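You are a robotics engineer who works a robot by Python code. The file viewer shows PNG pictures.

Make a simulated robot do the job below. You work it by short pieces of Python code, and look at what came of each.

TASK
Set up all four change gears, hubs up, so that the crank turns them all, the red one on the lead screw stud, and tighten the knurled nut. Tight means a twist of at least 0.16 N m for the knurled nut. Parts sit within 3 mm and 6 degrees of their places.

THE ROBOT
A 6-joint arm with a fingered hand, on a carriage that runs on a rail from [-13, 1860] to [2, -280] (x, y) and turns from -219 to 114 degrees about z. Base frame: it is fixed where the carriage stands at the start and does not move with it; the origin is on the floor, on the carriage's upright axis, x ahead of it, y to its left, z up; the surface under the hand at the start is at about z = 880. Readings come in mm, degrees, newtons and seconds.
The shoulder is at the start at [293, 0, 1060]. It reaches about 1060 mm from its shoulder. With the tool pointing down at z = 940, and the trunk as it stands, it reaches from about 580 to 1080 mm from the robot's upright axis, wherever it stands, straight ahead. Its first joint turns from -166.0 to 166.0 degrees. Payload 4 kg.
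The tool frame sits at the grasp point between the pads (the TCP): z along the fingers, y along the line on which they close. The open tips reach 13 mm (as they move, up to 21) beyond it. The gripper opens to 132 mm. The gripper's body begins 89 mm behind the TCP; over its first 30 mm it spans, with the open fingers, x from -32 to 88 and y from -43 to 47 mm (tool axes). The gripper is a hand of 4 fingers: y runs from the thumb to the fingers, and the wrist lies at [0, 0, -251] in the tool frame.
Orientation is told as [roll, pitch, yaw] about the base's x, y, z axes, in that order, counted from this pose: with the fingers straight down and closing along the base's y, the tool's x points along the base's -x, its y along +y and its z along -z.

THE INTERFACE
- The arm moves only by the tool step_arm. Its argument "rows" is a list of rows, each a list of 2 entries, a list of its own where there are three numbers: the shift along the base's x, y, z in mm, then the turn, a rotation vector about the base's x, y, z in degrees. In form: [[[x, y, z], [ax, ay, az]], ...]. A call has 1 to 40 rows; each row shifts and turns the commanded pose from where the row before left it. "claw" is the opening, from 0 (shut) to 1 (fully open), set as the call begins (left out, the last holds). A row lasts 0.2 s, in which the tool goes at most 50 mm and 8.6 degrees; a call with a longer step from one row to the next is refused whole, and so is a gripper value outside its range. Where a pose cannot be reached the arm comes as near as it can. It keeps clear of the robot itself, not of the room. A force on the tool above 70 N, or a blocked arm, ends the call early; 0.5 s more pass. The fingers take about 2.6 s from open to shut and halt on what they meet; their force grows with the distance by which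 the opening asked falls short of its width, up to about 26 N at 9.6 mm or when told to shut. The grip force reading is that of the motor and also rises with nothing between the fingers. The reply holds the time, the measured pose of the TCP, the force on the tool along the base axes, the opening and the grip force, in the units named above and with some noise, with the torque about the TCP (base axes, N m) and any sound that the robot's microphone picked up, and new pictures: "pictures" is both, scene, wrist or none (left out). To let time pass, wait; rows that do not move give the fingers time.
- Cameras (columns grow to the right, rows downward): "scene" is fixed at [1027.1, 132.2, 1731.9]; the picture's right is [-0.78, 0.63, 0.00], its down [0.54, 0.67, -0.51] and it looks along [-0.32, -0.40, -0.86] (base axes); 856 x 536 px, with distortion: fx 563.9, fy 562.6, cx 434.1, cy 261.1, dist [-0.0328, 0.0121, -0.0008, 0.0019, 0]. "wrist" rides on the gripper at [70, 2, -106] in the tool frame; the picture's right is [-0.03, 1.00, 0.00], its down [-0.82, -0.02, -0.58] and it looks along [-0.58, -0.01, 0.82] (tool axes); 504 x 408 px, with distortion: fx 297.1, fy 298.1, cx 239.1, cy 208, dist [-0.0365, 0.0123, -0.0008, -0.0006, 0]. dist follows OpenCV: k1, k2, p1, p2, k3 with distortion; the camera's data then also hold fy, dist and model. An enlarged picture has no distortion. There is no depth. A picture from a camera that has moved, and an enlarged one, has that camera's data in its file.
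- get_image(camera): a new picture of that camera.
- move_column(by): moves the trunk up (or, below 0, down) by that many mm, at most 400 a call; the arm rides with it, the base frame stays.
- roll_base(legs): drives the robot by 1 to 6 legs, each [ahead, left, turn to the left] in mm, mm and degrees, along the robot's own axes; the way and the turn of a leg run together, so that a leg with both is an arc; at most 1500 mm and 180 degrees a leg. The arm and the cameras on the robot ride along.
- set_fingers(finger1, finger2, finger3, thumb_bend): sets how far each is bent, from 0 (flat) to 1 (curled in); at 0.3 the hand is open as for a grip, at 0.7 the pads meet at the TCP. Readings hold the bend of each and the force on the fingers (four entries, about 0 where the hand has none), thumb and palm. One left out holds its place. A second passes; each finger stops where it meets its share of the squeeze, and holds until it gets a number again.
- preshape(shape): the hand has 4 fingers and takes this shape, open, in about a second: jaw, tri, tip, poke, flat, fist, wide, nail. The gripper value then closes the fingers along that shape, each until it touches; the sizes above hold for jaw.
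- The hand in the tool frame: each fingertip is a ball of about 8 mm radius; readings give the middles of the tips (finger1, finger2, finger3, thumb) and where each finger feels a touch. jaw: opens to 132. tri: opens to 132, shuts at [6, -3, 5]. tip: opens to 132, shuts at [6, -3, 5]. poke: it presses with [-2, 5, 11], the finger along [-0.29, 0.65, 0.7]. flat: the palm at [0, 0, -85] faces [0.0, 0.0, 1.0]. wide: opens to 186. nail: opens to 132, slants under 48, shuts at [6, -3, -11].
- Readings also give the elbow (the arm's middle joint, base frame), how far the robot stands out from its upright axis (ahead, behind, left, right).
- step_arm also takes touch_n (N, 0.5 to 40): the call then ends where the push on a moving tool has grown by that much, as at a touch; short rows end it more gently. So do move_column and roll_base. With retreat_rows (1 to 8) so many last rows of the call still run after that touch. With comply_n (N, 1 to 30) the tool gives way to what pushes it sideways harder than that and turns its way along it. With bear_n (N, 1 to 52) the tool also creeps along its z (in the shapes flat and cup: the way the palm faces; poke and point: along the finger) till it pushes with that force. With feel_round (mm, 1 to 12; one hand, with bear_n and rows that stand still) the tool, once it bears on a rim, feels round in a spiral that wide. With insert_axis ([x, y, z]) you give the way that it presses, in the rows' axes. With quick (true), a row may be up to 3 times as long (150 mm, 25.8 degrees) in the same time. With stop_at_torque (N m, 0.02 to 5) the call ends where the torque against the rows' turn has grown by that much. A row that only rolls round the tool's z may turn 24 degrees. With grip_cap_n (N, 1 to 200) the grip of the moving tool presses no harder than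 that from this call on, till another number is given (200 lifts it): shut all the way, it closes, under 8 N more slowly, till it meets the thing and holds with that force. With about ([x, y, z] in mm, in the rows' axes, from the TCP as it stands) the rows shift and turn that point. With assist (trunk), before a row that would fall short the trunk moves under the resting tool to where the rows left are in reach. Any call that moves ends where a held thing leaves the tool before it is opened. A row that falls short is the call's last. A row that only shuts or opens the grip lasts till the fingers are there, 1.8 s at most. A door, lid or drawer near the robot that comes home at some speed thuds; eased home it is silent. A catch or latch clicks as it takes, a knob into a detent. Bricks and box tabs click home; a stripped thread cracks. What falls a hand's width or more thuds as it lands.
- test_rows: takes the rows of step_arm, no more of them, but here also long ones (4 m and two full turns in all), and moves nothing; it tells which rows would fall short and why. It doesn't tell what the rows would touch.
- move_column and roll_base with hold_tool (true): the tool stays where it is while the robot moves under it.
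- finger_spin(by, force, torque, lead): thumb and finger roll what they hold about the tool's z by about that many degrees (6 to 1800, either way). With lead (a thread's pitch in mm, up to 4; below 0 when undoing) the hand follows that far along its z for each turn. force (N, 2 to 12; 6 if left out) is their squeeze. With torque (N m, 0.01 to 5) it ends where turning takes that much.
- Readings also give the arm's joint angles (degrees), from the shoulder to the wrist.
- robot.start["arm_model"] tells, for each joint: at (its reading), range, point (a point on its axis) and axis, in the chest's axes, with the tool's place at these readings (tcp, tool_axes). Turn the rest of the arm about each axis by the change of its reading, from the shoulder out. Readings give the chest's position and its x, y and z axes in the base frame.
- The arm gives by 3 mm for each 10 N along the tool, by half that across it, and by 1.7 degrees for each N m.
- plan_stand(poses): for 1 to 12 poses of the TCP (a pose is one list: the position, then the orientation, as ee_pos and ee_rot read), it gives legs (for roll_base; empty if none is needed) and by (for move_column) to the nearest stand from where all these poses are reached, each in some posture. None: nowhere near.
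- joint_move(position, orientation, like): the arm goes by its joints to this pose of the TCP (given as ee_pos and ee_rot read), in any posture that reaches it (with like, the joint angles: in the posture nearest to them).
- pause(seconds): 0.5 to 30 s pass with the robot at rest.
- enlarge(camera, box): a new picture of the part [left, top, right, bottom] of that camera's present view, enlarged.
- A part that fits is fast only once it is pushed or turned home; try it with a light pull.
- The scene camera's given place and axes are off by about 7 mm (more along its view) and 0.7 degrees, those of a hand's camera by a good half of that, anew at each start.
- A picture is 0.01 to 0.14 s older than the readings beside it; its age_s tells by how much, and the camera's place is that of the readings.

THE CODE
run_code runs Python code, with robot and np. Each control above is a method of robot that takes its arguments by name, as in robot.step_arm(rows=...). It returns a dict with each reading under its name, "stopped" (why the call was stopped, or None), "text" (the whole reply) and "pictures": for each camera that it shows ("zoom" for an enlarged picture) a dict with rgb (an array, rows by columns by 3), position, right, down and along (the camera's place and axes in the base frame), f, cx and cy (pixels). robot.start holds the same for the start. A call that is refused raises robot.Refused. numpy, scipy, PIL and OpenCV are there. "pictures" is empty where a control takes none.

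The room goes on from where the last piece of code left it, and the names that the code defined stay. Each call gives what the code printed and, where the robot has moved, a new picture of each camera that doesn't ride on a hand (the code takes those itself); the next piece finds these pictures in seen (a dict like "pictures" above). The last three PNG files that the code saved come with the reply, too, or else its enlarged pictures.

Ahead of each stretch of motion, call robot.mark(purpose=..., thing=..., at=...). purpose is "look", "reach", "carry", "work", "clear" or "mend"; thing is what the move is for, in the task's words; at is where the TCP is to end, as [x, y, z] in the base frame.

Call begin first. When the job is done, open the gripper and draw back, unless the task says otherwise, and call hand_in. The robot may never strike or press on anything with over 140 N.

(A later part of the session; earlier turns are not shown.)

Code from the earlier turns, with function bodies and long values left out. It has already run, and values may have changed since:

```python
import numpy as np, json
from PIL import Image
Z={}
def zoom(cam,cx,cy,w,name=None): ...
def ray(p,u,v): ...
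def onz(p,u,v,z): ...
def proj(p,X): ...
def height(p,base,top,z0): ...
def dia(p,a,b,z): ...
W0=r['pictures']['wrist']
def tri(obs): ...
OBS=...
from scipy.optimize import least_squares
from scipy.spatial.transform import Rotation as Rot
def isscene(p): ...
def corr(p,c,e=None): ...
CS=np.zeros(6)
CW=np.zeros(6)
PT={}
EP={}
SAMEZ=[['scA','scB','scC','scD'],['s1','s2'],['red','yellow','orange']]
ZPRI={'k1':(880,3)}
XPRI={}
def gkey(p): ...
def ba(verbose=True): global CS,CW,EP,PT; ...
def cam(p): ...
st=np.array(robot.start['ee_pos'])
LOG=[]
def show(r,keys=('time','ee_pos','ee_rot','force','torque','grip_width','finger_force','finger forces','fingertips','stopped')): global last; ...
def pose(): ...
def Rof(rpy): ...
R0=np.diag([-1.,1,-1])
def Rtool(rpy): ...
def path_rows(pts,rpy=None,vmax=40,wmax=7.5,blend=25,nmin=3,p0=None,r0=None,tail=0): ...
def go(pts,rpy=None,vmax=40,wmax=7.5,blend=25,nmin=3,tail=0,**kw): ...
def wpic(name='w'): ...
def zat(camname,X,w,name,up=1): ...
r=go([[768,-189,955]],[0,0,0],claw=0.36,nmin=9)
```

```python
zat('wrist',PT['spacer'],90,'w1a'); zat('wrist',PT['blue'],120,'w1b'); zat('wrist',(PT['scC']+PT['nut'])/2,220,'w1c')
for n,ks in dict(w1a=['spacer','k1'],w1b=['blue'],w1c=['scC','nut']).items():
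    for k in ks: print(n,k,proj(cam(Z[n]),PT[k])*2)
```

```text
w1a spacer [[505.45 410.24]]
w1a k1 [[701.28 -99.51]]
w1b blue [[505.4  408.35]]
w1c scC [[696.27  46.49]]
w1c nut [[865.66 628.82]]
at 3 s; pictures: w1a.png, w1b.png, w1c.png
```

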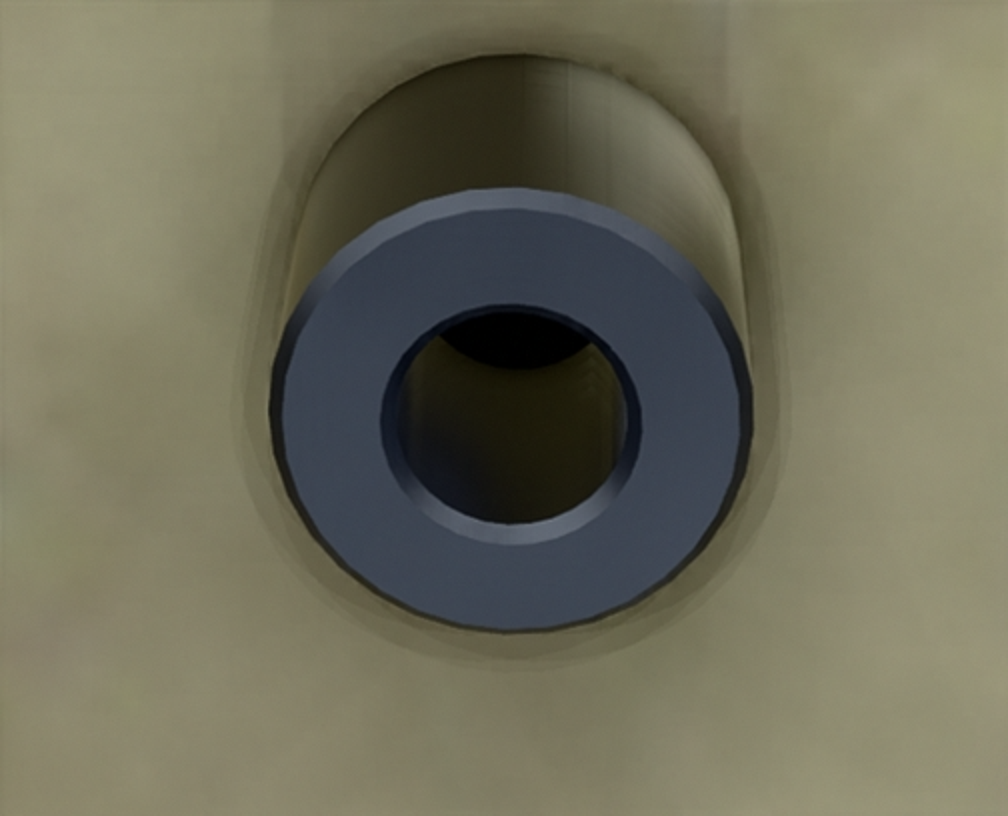

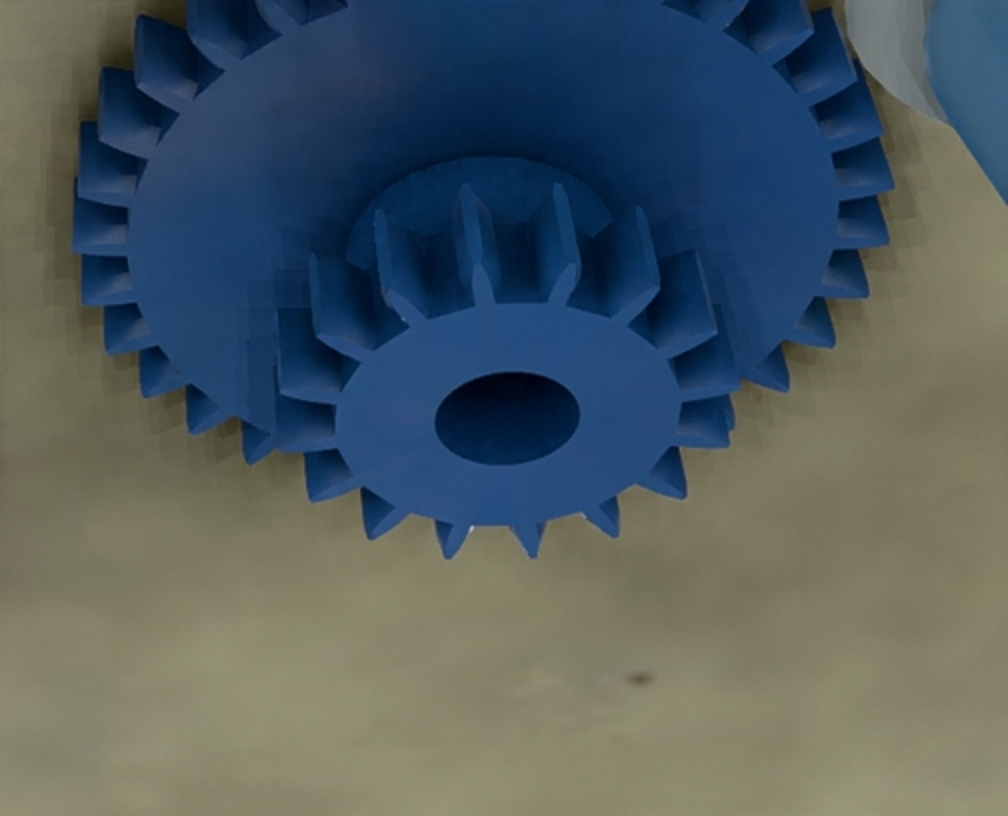

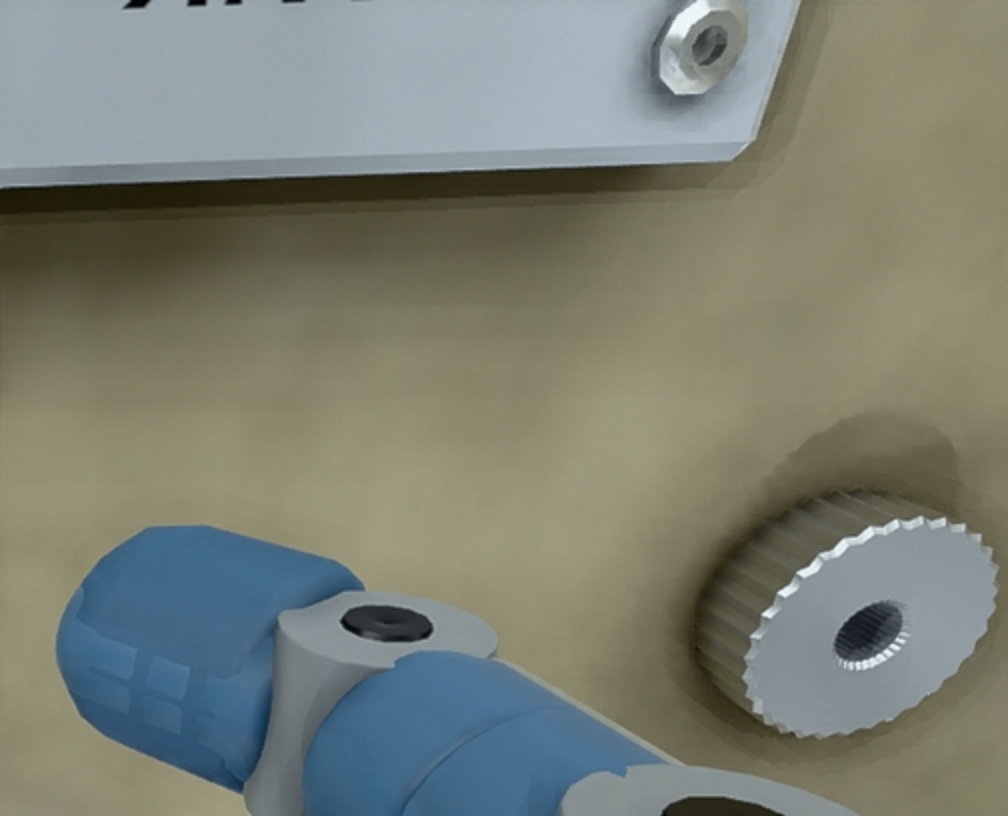

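```python
def add(k,n,u,v,s=2):
    OBS.setdefault(k,[]).append((n,(u+.5)/s-.5,(v+.5)/s-.5))
add('spacer','w1a',511,425); add('blue','w1b',507.5,419); add('scC','w1c',709,45); add('nut','w1c',872,635); add('k1','w1',499,216)
ba()
c=cam(Z['w1a'])
zt=PT['spacer'][2]
print('spacer od',dia(c,(270/2,415/2),(752/2,415/2),zt-.7),'id',dia(c,(395/2,420/2),(627/2,420/2),zt-.7))
# height of spacer from the near bottom edge
for h in (20,21,22,23,24):
    th=np.radians(np.arange(0,360,2)); ring=PT['spacer']+np.stack([13*np.cos(th),13*np.sin(th),-h+0*th],1); print(h,proj(c,ring)[:,1].min()*2)
```

```text
cost 4.408095718758479 CS [-0.05  0.05  8.68 -0.06 -0.32  0.14] CW [ 0.37  1.04 -0.99 -0.01  0.11  0.02] sdCW [2.29 2.25 2.06 0.14 0.14 0.18]
s1 [ 653.75 -129.34  921.57] [2.43 2.38 2.  ]
s2 [ 628.88 -172.93  921.56] [2.46 2.39 2.01]
s3 [ 656.02 -237.9   934.03] [2.48 2.38 2.03]
s4 [ 631.31 -298.26  950.1 ] [2.51 2.4  2.04]
scA [ 575.94 -354.73  896.73] [2.59 2.51 2.05]
scB [ 704.33 -353.84  896.73] [2.65 2.46 2.05]
scC [702.89 -89.37 896.73] [2.43 2.4  2.04]
scD [574.5  -90.53 896.71] [2.46 2.45 2.04]
spacer [ 774.33 -190.94  900.5 ] [2.47 2.34 2.08]
nut [770.79 -39.69 892.3 ] [2.44 2.43 2.05]
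blue [ 892.59 -153.68  910.77] [2.51 2.39 2.03]
orange [855.05  12.39 900.6 ] [2.46 2.46 2.09]
k1 [ 753.41 -179.72  879.18] [2.49 2.39 2.06]
yellow [ 772.7  -331.29  900.56] [2.61 2.43 2.09]
red [ 928.04 -396.02  900.6 ] [2.81 2.54 2.09]
handle [ 779.7  -356.67  928.6 ] [2.62 2.41 2.07]
[50.19, 70.41, 65.23]
spacer od 25.87186515784657 id 12.464596941898494
20 58.30277504825574
21 52.27738093394271
22 46.30437109625666
23 40.383065355079
24 34.51279525521454
at 3 s; pictures: none, as the robot has not moved
```

```python
robot.mark(purpose='reach',thing='spacer',at=[774.3,-191,897])
r=go([[774.3,-191,925],[774.3,-191,897]],[0,0,0],claw=0.25,vmax=16,blend=12)
wpic('w2'); zat('wrist',PT['spacer'],200,'w2a'); zat('scene',PT['spacer'],110,'hand');
print(proj(cam(Z['w2a']),PT['spacer'])*2)
```

```text
time: 5.0 | ee_pos: [776.3, -191.4, 895.7] | ee_rot: [0.0, -0.1, 0.1] | force: [0.4, 0.0, -0.1] | torque: [-0.01, -0.01, -0.02] | grip_width: 32.0 | finger_force: 0.1 | finger forces: [0.0, 0.0, 0.1, 0.0, 0.0, 0.0] | fingertips: [[18.2, 24.0, 4.5], [-17.4, 23.8, 5.2], [-17.7, -24.1, 5.4], [17.7, -23.5, 4.6]] | stopped: None
   >> joints allow a turn about the tool's z of: [280.0, -60.0]
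[[507.17 412.22]]
at 5 s; pictures: scene, w2.png, w2a.png, hand.png
```

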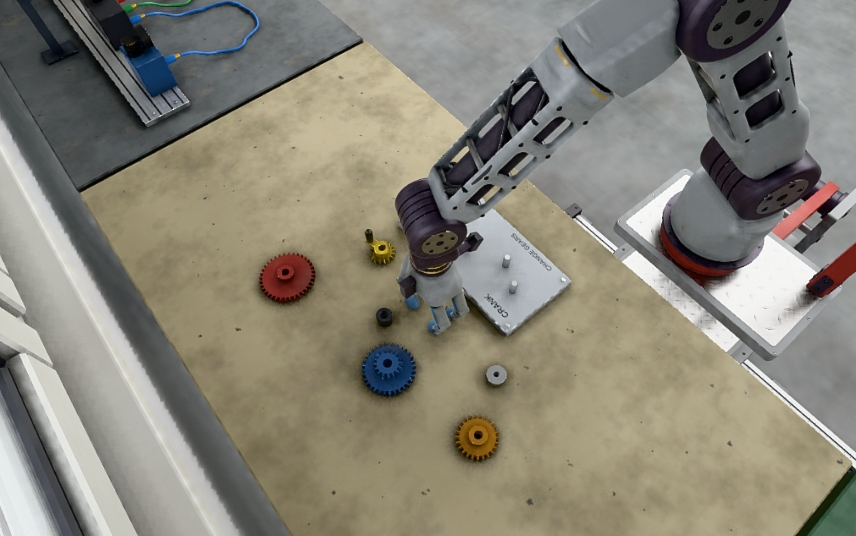

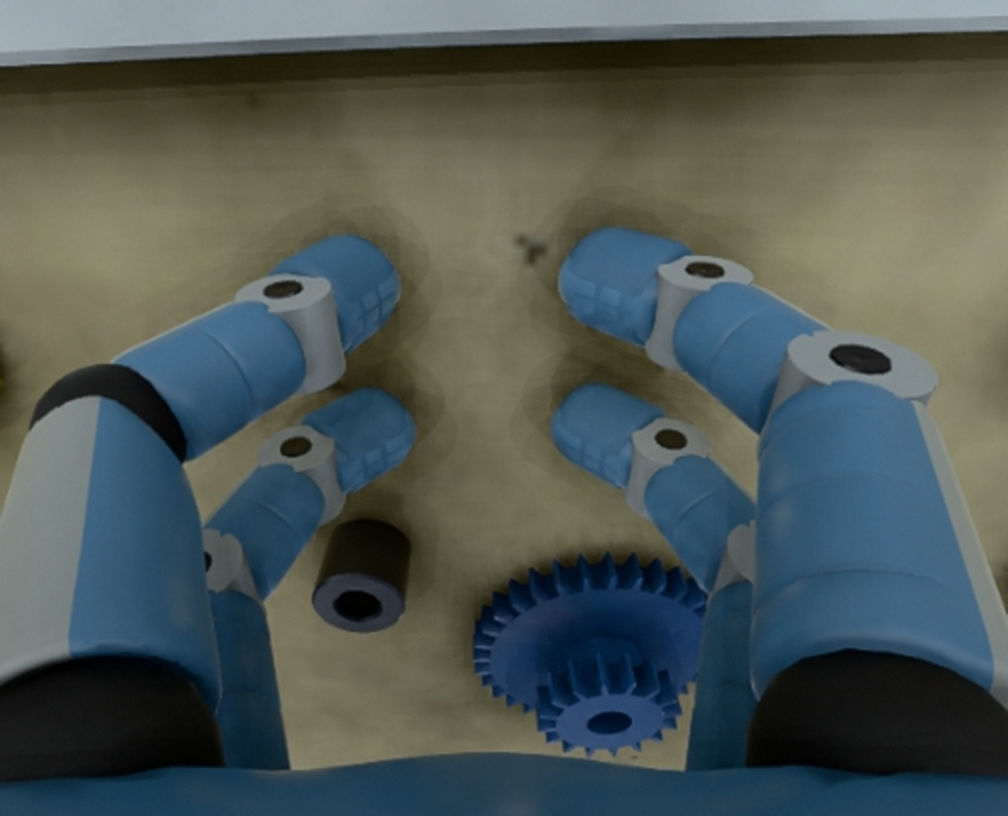

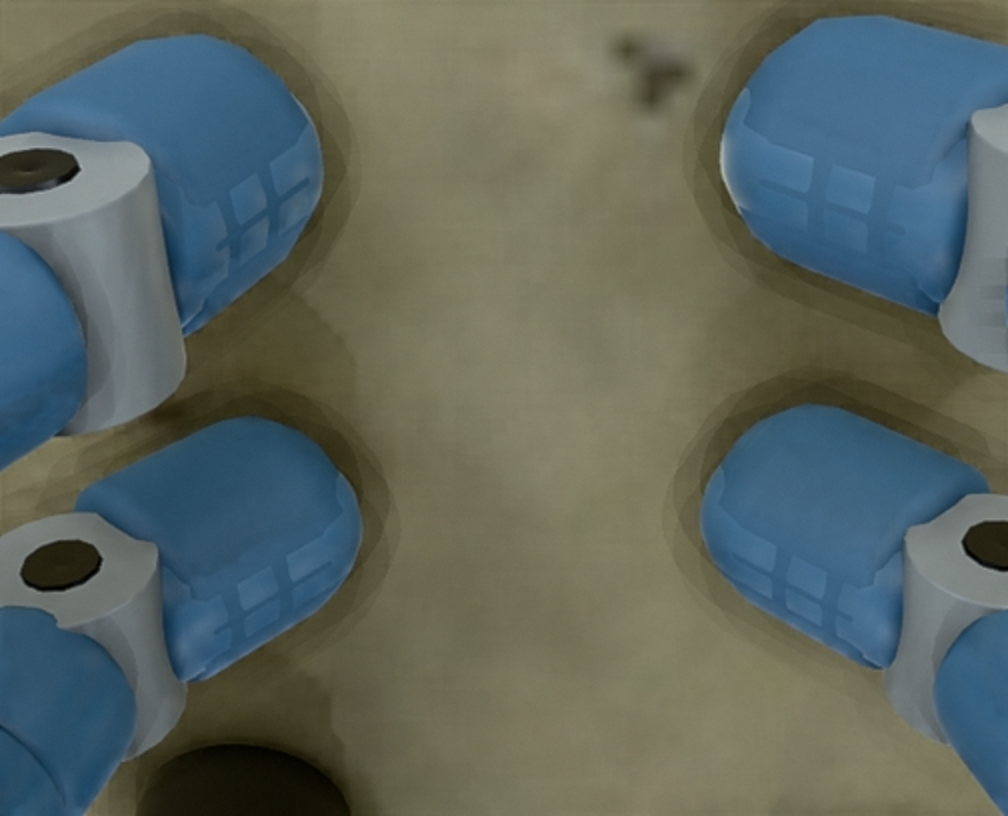

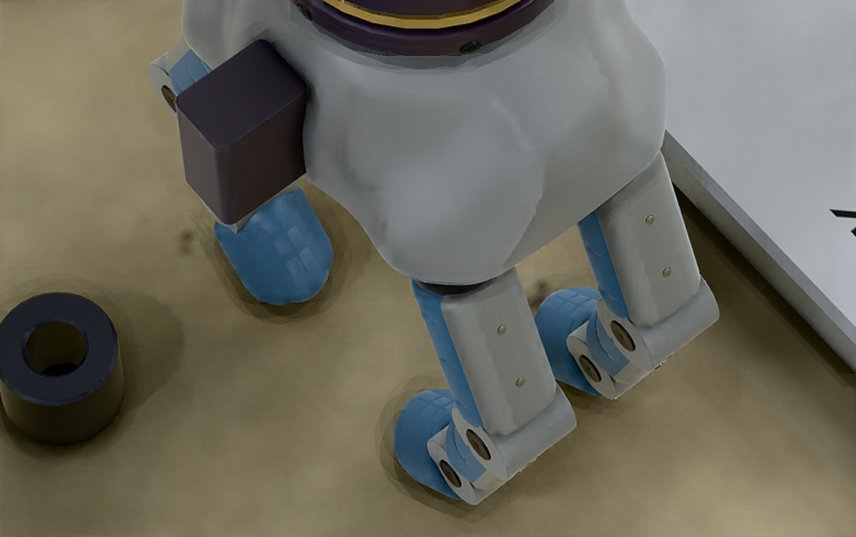

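```python
print(last['text'])
X=onz(cam(Z['hand']),56,348,900.5); print(X)
zat('scene',X,200,'sp2s'); zat('wrist',X,90,'sp2w')
print(proj(cam(Z['sp2s']),X),proj(cam(Z['sp2w']),X)*2)
a=robot.start['pictures']['scene']['rgb'].astype(float); b=robot.get_image(camera='scene')['pictures']['scene']['rgb'].astype(float)
Image.fromarray(np.clip(np.abs(a-b*np.median(a)/np.median(b))*3,0,255).astype(np.uint8)).save('diff.png')
```

```text
time: 5.0
ee_pos: [776.3, -191.4, 895.7]
ee_rot: [0.0, -0.1, 0.1]
force: [0.4, 0.0, -0.1]
torque: [-0.01, -0.01, -0.02]
grip_width: 32.0
finger_force: 0.1
shape: tri
bend: [0.6, 0.6, 0.6, 0.6]
finger forces: [0.0, 0.0, 0.1, 0.0, 0.0, 0.0]
fingertips: [[18.2, 24.0, 4.5], [-17.4, 23.8, 5.2], [-17.7, -24.1, 5.4], [17.7, -23.5, 4.6]]
joint angles: [21.6, 29.8, 0.0, 109.7, 0.0, 40.5, -111.6]
elbow: [519.2, -89.3, 1409.9]
joints allow a turn about the tool's z of: [280.0, -60.0]
trunk travel left (down, up): [-375.0, 253.0]
robot x, y, heading: [1.3, -3.5, 0.0]
stands out: [838.0, 300.0, 2091.0, 511.0]
chest position: [292.9, -1.0, 1059.6]
chest axes: [[1.0, 0.0, 0.0], [0.0, 1.0, 0.0], [0.0, 0.0, 1.0]]
[ 846.06 -226.48  900.5 ]
[[433.53 268.14]] [[514.93 411.56]]
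at 5 s; pictures: sp2s.png, sp2w.png, diff.png
```

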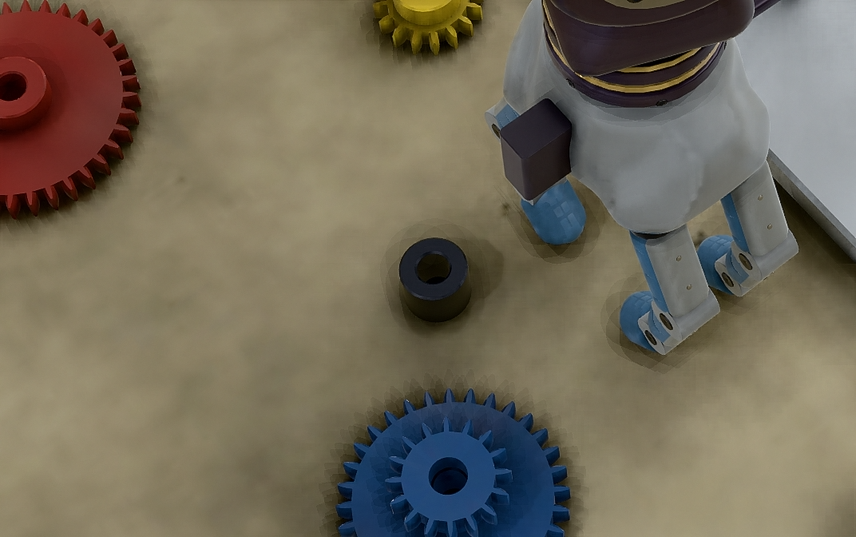

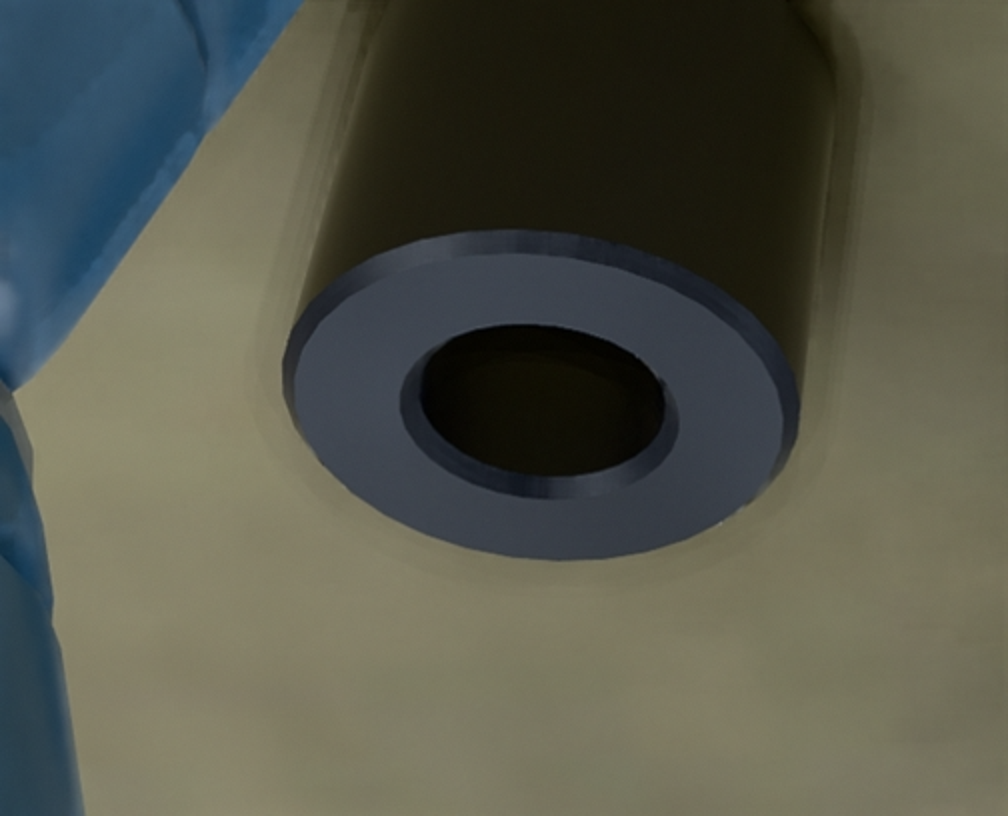

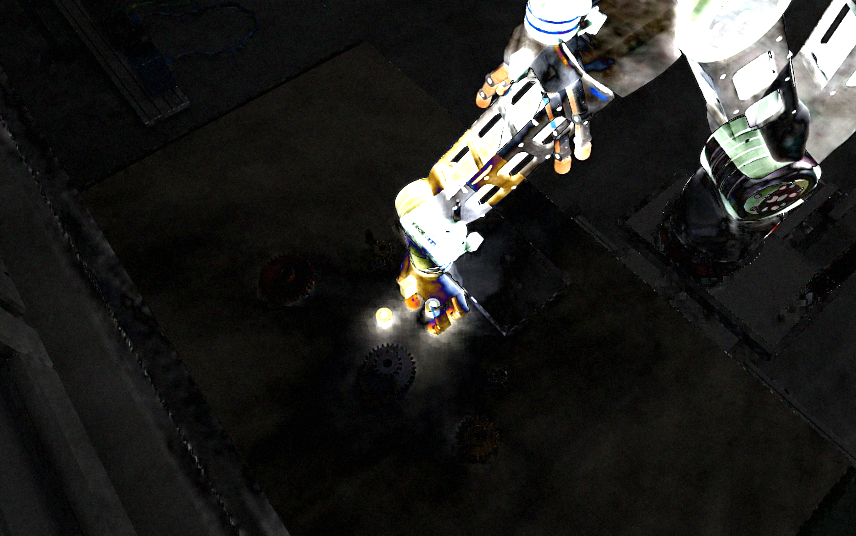

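```python
add('spacer2','sp2s',433.5,268,1); add('spacer2','sp2w',540,412); add('k1','w2',531,248); add('blue','w2',609,722)
SAMEZ.append(['spacer','spacer2'])
ba()
CMD=np.array([768,-189,955.])+np.array([774.3,-191,897])-np.array([766.4,-188.1,955.9]); CR=np.array([0,0,0.])
def go(pts,rpy=None,vmax=40,wmax=7.5,blend=25,nmin=3,tail=1,**kw):
    global CMD,CR
    rows=path_rows(pts,rpy,vmax,wmax,blend,nmin,p0=CMD,r0=CR,tail=tail)
    r=show(robot.step_arm(rows=rows,**kw))
    if r['stopped'] or any(k in kw for k in('bear_n','comply_n')):
        CMD,CR=pose()
    else:
        CMD=np.array(pts[-1],float)
        if rpy is not None: CR=np.array(rpy,float)
    return r
def still(n=1,**kw): return show(robot.step_arm(rows=[[[0,0,0],[0,0,0]]]*n,**kw))
S2=PT['spacer2']
robot.mark(purpose='mend',thing='spacer',at=[S2[0],S2[1],897])
r=go([[778,-192,935],[S2[0],S2[1],935],[S2[0],S2[1],897]],[0,0,25],vmax=22,blend=14)
wpic('w3'); zat('scene',S2,110,'hand');
```

```text
cost 7.20655886182751 CS [ 0.09  0.49  8.7  -0.06 -0.29  0.03] CW [ 0.22  0.96 -1.03  0.02  0.23 -0.01] sdCW [2.28 2.24 2.05 0.13 0.13 0.18]
s1 [ 653.32 -128.78  921.66] [2.4  2.36 1.98]
s2 [ 628.51 -172.4   921.65] [2.42 2.38 1.98]
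s3 [ 655.76 -237.32  934.05] [2.45 2.36 2.  ]
s4 [ 631.15 -297.72  950.1 ] [2.49 2.38 2.02]
scA [ 575.87 -354.16  896.81] [2.56 2.48 2.02]
scB [ 704.18 -353.05  896.79] [2.61 2.43 2.02]
scC [702.4  -88.75 896.8 ] [2.4  2.38 2.01]
scD [574.02 -90.08 896.78] [2.42 2.44 2.02]
spacer [ 773.96 -190.23  900.61] [2.42 2.32 1.98]
nut [770.21 -38.92 892.46] [2.4  2.39 2.02]
blue [ 892.17 -152.74  910.69] [2.45 2.35 1.99]
orange [854.38  13.24 900.55] [2.41 2.41 2.05]
k1 [ 752.99 -178.8   879.33] [2.43 2.35 2.02]
yellow [ 772.53 -330.44  900.5 ] [2.57 2.39 2.05]
red [ 927.91 -394.81  900.53] [2.74 2.48 2.05]
handle [ 779.59 -355.85  928.45] [2.58 2.38 2.05]
spacer2 [ 845.81 -225.44  900.64] [2.51 2.33 1.98]
[50.18, 70.41, 65.22]
time: 7.0 | ee_pos: [846.4, -225.5, 895.6] | ee_rot: [0.2, 0.1, 24.9] | force: [0.1, -0.2, -0.3] | torque: [0.0, -0.01, -0.01] | grip_width: 32.0 | finger_force: 0.0 | finger forces: [0.0, 0.0, 0.0, 0.1, 0.1, 0.0] | fingertips: [[18.2, 24.0, 4.5], [-17.4, 23.8, 5.2], [-17.7, -24.1, 5.4], [17.7, -23.5, 4.6]] | stopped: None
   >> joints allow a turn about the tool's z of: [310.0, -30.0]
at 7 s; pictures: scene, w3.png, hand.png
```

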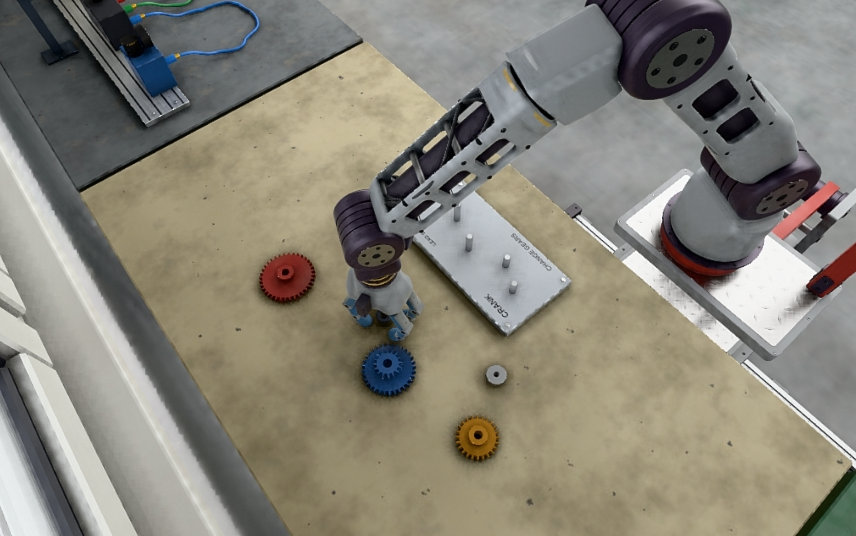

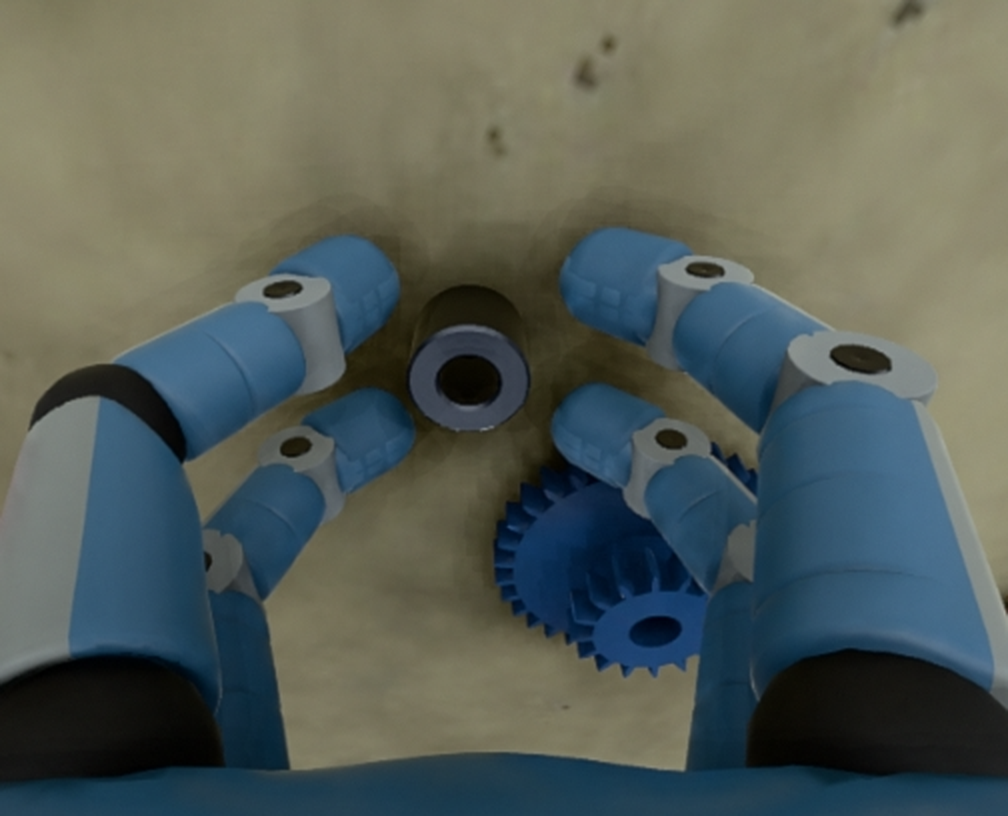

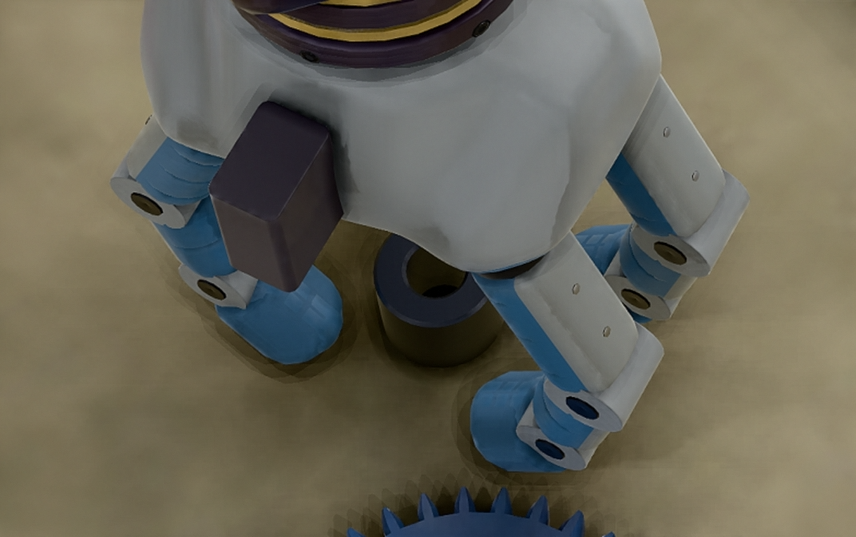

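```python
zat('wrist',PT['spacer2'],120,'w3a'); zat('wrist',PT['blue'],120,'w3b')
print(proj(cam(Z['w3a']),PT['spacer2'])*2,proj(cam(Z['w3b']),PT['blue'])*2)
POSE={}
def rec(*names):
    for n in names: POSE[n]=pose()
rec('w3','w3a','w3b'); POSE['w2a']=(np.array([776.3,-191.4,895.7]),np.array([0,-.1,.1]))
def totool(n,X): P,Q=POSE[n]; return (np.array(X)-P)@Rtool(Q)
for n in ('w2a','w3a'):
    p=Z[n]; print(n,totool(n,p['position']),np.round(np.array([p['right'],p['down'],p['along']])@Rtool(POSE[n][1]),4).tolist())
for u,v in [(522,158),(531.5,520)]:
    print(totool('w2a',onz(cam(Z['w2a']),u/2,v/2,895.7-5)))
```

```text
[[505.57 414.55]] [[503.62 408.12]]
w2a [  68.11    2.52 -107.62] [[-0.0264, 0.9997, -0.0008], [-0.8166, -0.022, -0.5769], [-0.5767, -0.0147, 0.8168]]
w3a [  68.88    2.27 -108.27] [[-0.0266, 0.9996, 0.0007], [-0.817, -0.0214, -0.5762], [-0.576, -0.0159, 0.8173]]
[20.18  1.83  4.96]
[-16.39   1.87   5.03]
at 7 s; pictures: w3a.png, w3b.png
```

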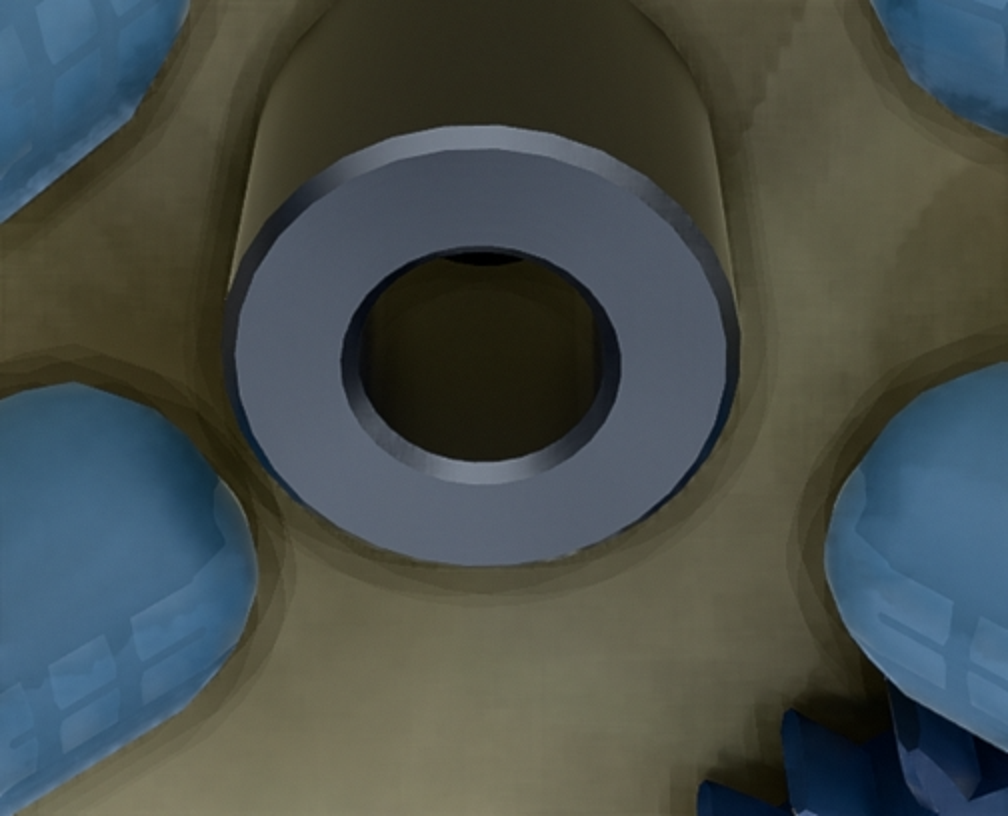

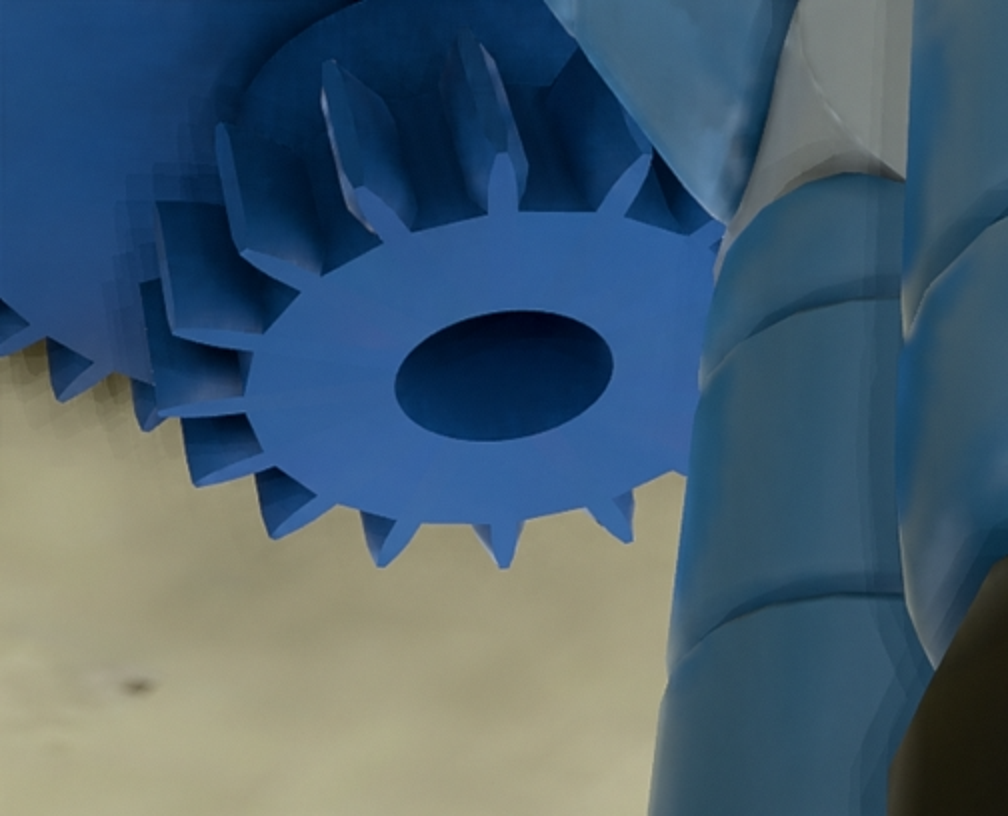

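```python
c=cam(Z['w2a']); Rt=Rtool(POSE['w2a'][1])
TC=dict(position=totool('w2a',c['position'])-np.array([1.9,1.85,0]),right=c['right']@Rt,down=c['down']@Rt,along=c['along']@Rt)
def tcam(p):
    q=dict(p); q.update(TC); return q
d=onz(tcam(Z['w3a']),481/2,365/2,-5); print('spacer in tool',d, TC)
dw=Rtool(CR)@np.array([d[0],d[1],0]); print(dw)
robot.mark(purpose='reach',thing='spacer',at=list(CMD+dw))
r=show(robot.step_arm(rows=[[list(dw),[0,0,0]]]+[[[0,0,0],[0,0,0]]]*5,claw=0,grip_cap_n=14)); CMD=CMD+dw
print(r['text'])
wpic('w4'); zat('wrist',PT['spacer2'],140,'w4a');
```

```text
spacer in tool [ 0.96 -2.68 -5.  ] {'position': array([  65.96,    0.56, -109.04]), 'right': array([-0.02,  1.  , -0.  ]), 'down': array([-0.82, -0.02, -0.58]), 'along': array([-0.58, -0.01,  0.82])}
[ 0.26 -2.83  0.  ]
time: 8.7 | ee_pos: [847.0, -227.7, 896.9] | ee_rot: [0.1, 0.2, 24.7] | force: [-0.1, 1.5, 0.9] | torque: [-0.01, -0.03, 0.0] | grip_width: 0.0 | finger_force: 9.3 | finger forces: [0.1, 0.1, 0.1, 0.0, 0.0, 0.0] | fingertips: [[17.9, 5.4, 5.0], [-17.9, 5.8, 3.7], [-18.7, -5.6, 4.8], [19.3, -5.2, 3.6]] | stopped: None
   >> mean force: [0.06, 0.0, -0.13] / joints allow a turn about the tool's z of: [310.0, -30.0]
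time: 8.7
ee_pos: [847.0, -227.7, 896.9]
ee_rot: [0.1, 0.2, 24.7]
force: [-0.1, 1.5, 0.9]
mean force: [0.06, 0.0, -0.13]
torque: [-0.01, -0.03, 0.0]
grip_width: 0.0
finger_force: 9.3
shape: tri
bend: [0.71, 0.71, 0.71, 0.7]
finger forces: [0.1, 0.1, 0.1, 0.0, 0.0, 0.0]
fingertips: [[17.9, 5.4, 5.0], [-17.9, 5.8, 3.7], [-18.7, -5.6, 4.8], [19.3, -5.2, 3.6]]
joint angles: [22.3, 38.0, 0.0, 93.8, -0.1, 48.4, -137.0]
elbow: [562.4, -109.1, 1371.3]
joints allow a turn about the tool's z of: [310.0, -30.0]
trunk travel left (down, up): [-375.0, 253.0]
robot x, y, heading: [1.3, -3.5, 0.0]
stands out: [908.0, 300.0, 2091.0, 511.0]
chest position: [292.9, -1.0, 1059.6]
chest axes: [[1.0, 0.0, 0.0], [0.0, 1.0, 0.0], [0.0, 0.0, 1.0]]
at 9 s; pictures: scene, w4.png, w4a.png
```

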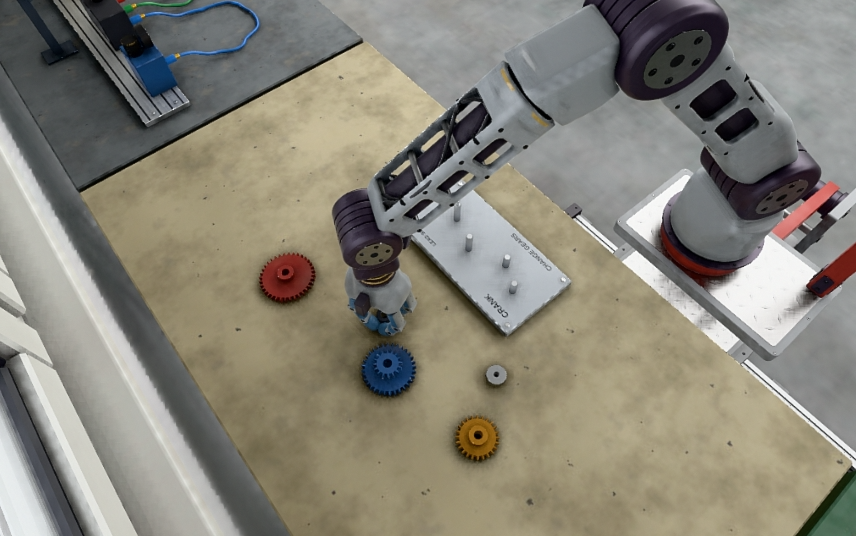

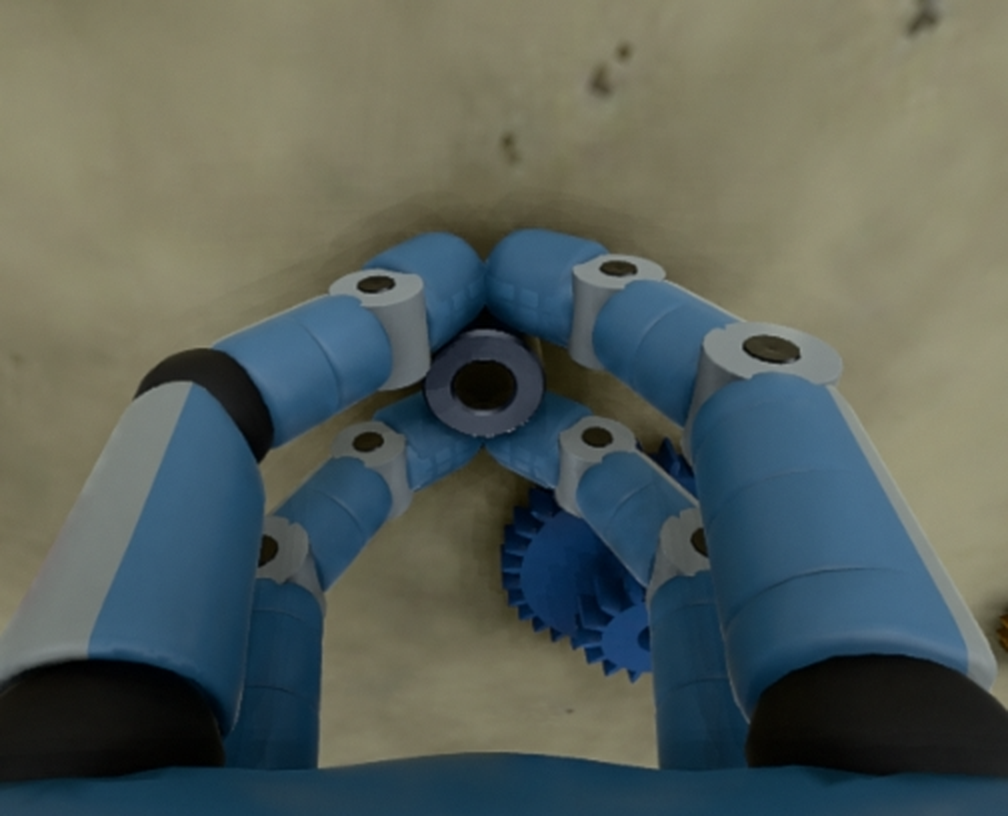

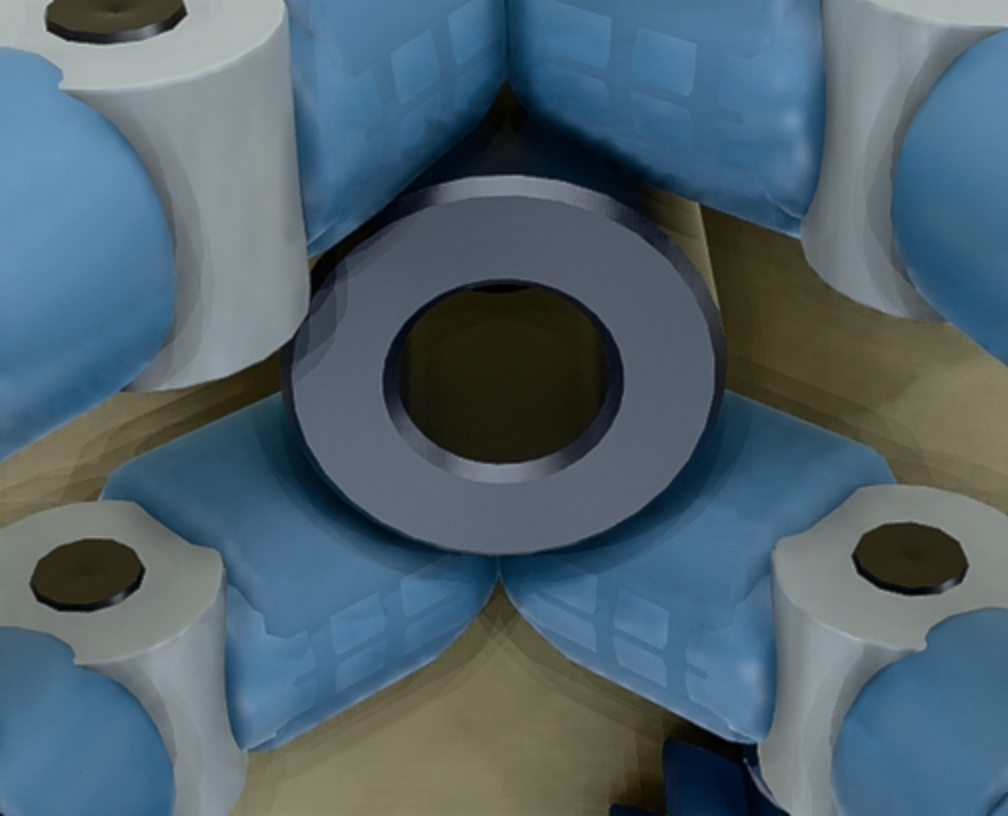

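```python
robot.mark(purpose='carry',thing='spacer',at=list(CMD+[0,0,8]))
r=go([CMD+[0,0,8]],vmax=5,tail=3)
wpic('w5'); zat('wrist',PT['spacer2']+[0,0,8],140,'w5a'); zat('scene',PT['spacer2'],110,'hand');
```

```text
time: 10.2 | ee_pos: [847.6, -225.9, 905.6] | ee_rot: [0.1, 0.2, 24.7] | force: [0.0, -0.1, -0.2] | torque: [-0.02, 0.0, 0.0] | grip_width: 0.0 | finger_force: 9.7 | finger forces: [0.1, 0.0, 0.0, 0.0, 0.0, 0.0] | fingertips: [[17.7, 4.0, 3.6], [-18.0, 2.4, 3.9], [-18.2, -4.5, 4.4], [18.2, -3.2, 3.9]] | stopped: None
   >> mean force: [0.01, 0.01, -0.69] / joints allow a turn about the tool's z of: [310.0, -30.0]
at 10 s; pictures: scene, w5.png, w5a.png, hand.png
```

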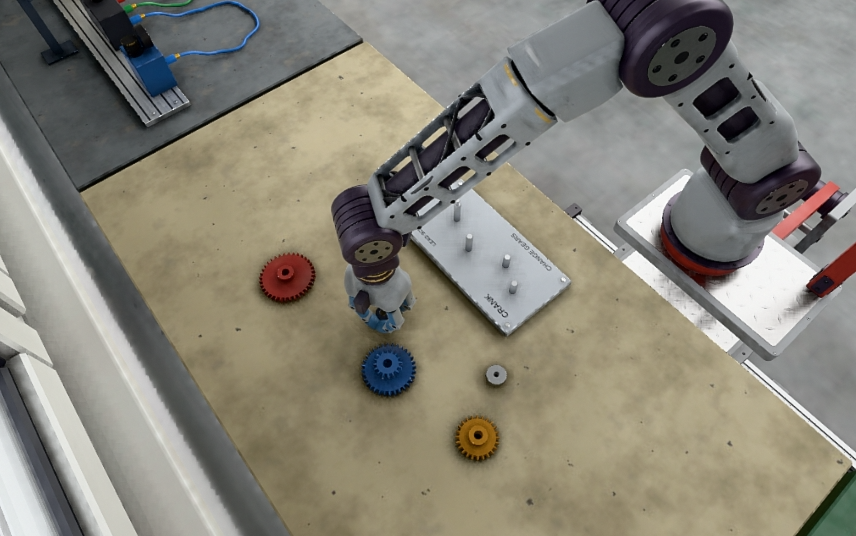

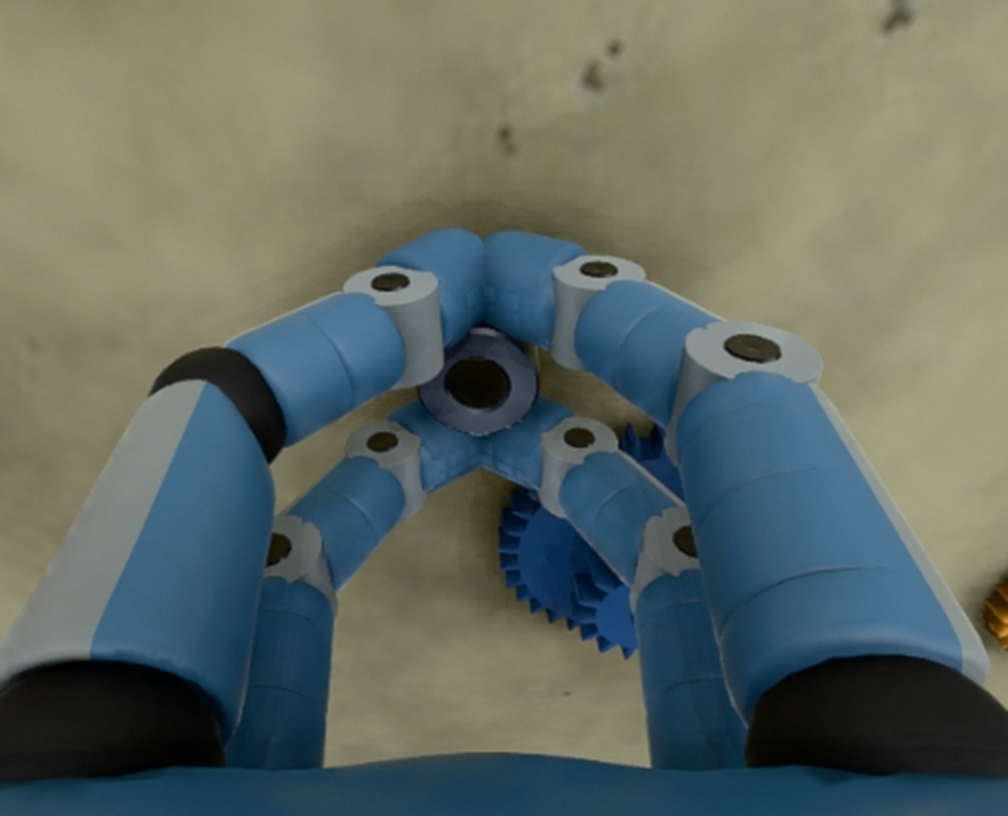

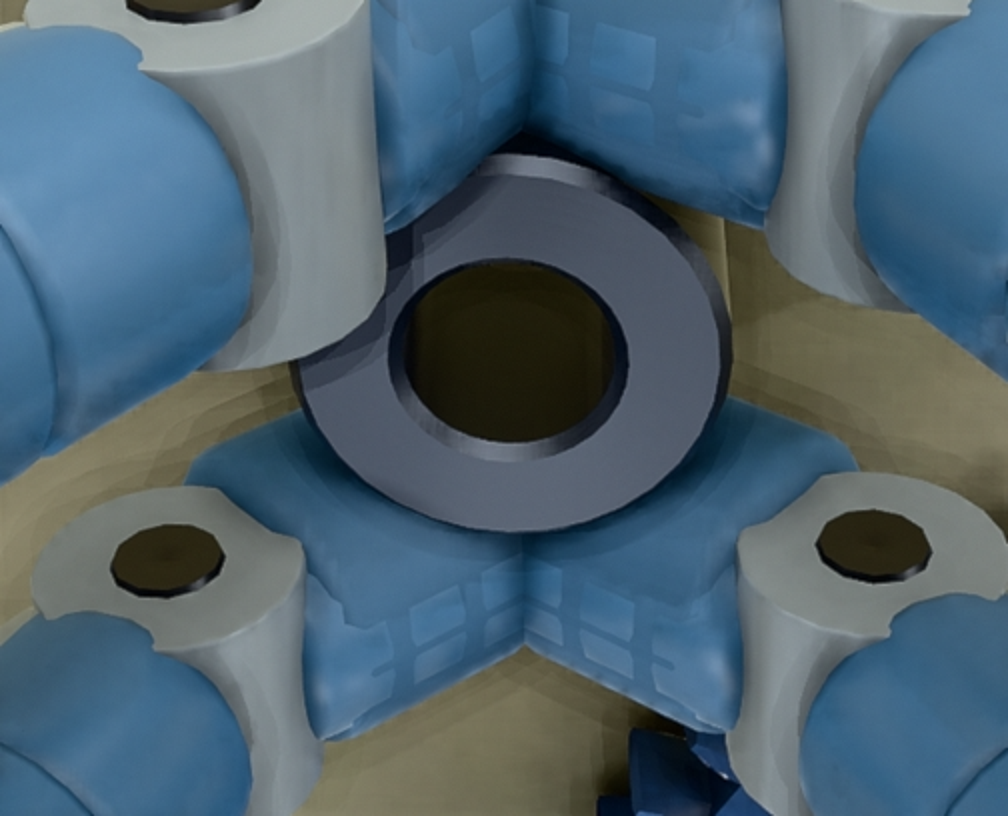

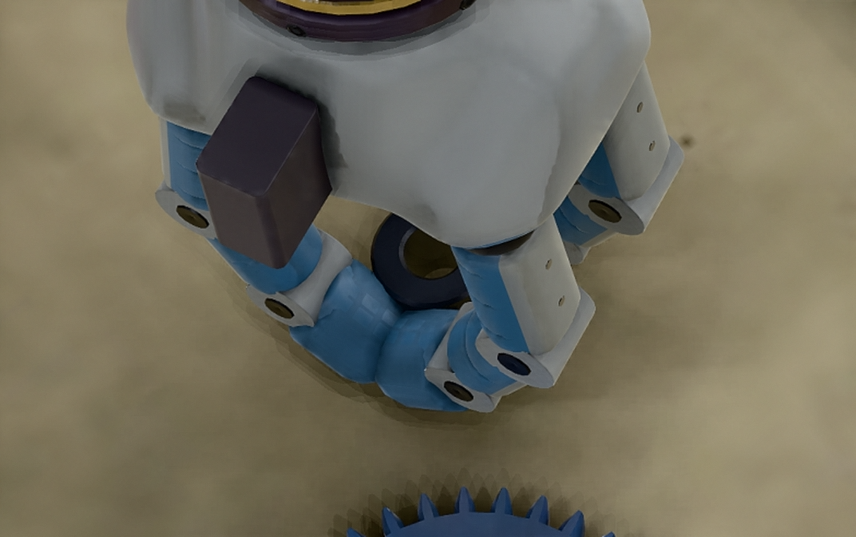

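```python
for n in ['w1','w2','w3','w4','w5']:
    p=Z[n]; Rm=np.array([p['right'],p['down'],p['along']]).T
    R00=np.array([W0['right'],W0['down'],W0['along']]).T
    dR=Rm@R00.T
    off=np.array(W0['position'])-np.array([585.2,-214,1170])
    print(n,p['position'],p['position']-dR@off,Rot.from_matrix(dR).as_euler('xyz',degrees=True),p['age_s'])
for l in LOG: print(l['time'],l['ee_pos'],l['ee_rot'],l['joint angles'])
add('spacer2','w3a',481,365); add('blue','w3b',504,376); add('k1','w3',907,12)
print(onz(tcam(Z['w4a']),504/2,381/2,-4.5),onz(tcam(Z['w5a']),508/2,360/2,-4.5))
```

```text
w1 [ 697.8 -185.1 1062.5] [ 766.75 -186.6   954.81] [ 0.01  0.08 -0.09] 0.117
w2 [ 708.  -189.  1003.2] [ 777.22 -190.25  895.69] [ 0.05 -0.07  0.05] 0.137
w3 [ 783.3 -252.7 1004. ] [ 846.16 -224.79  896.18] [ 0.17  0.18 24.84] 0.126
w4 [ 783.2 -255.3 1005. ] [ 846.07 -227.46  897.18] [ 0.18  0.19 24.77] 0.13
w5 [ 781.6 -253.7 1012.6] [ 844.7 -225.9  904.9] [ 0.16  0.08 24.69] 0.133
0.9 [585.2, -214.0, 1170.0] [0.0, -0.1, 0.1] [36.2, -6.7, 0.0, 112.6, 0.0, 74.2, -126.2]
3.4 [766.4, -188.1, 955.9] [0.0, 0.0, 0.1] [21.6, 23.5, 0.0, 109.2, 0.0, 47.4, -111.6]
5.0 [776.3, -191.4, 895.7] [0.0, -0.1, 0.1] [21.6, 29.8, 0.0, 109.7, 0.0, 40.5, -111.6]
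7.0 [846.4, -225.5, 895.6] [0.2, 0.1, 24.9] [22.1, 37.9, 0.0, 94.0, -0.1, 48.3, -136.9]
8.7 [847.0, -227.7, 896.9] [0.1, 0.2, 24.7] [22.3, 38.0, 0.0, 93.8, -0.1, 48.4, -137.0]
10.2 [847.6, -225.9, 905.6] [0.1, 0.2, 24.7] [22.3, 37.4, 0.0, 93.6, -0.1, 49.3, -137.0]
[-0.6   0.51 -4.5 ] [-0.12 -0.92 -4.5 ]
at 10 s; pictures: none, as the robot has not moved
```

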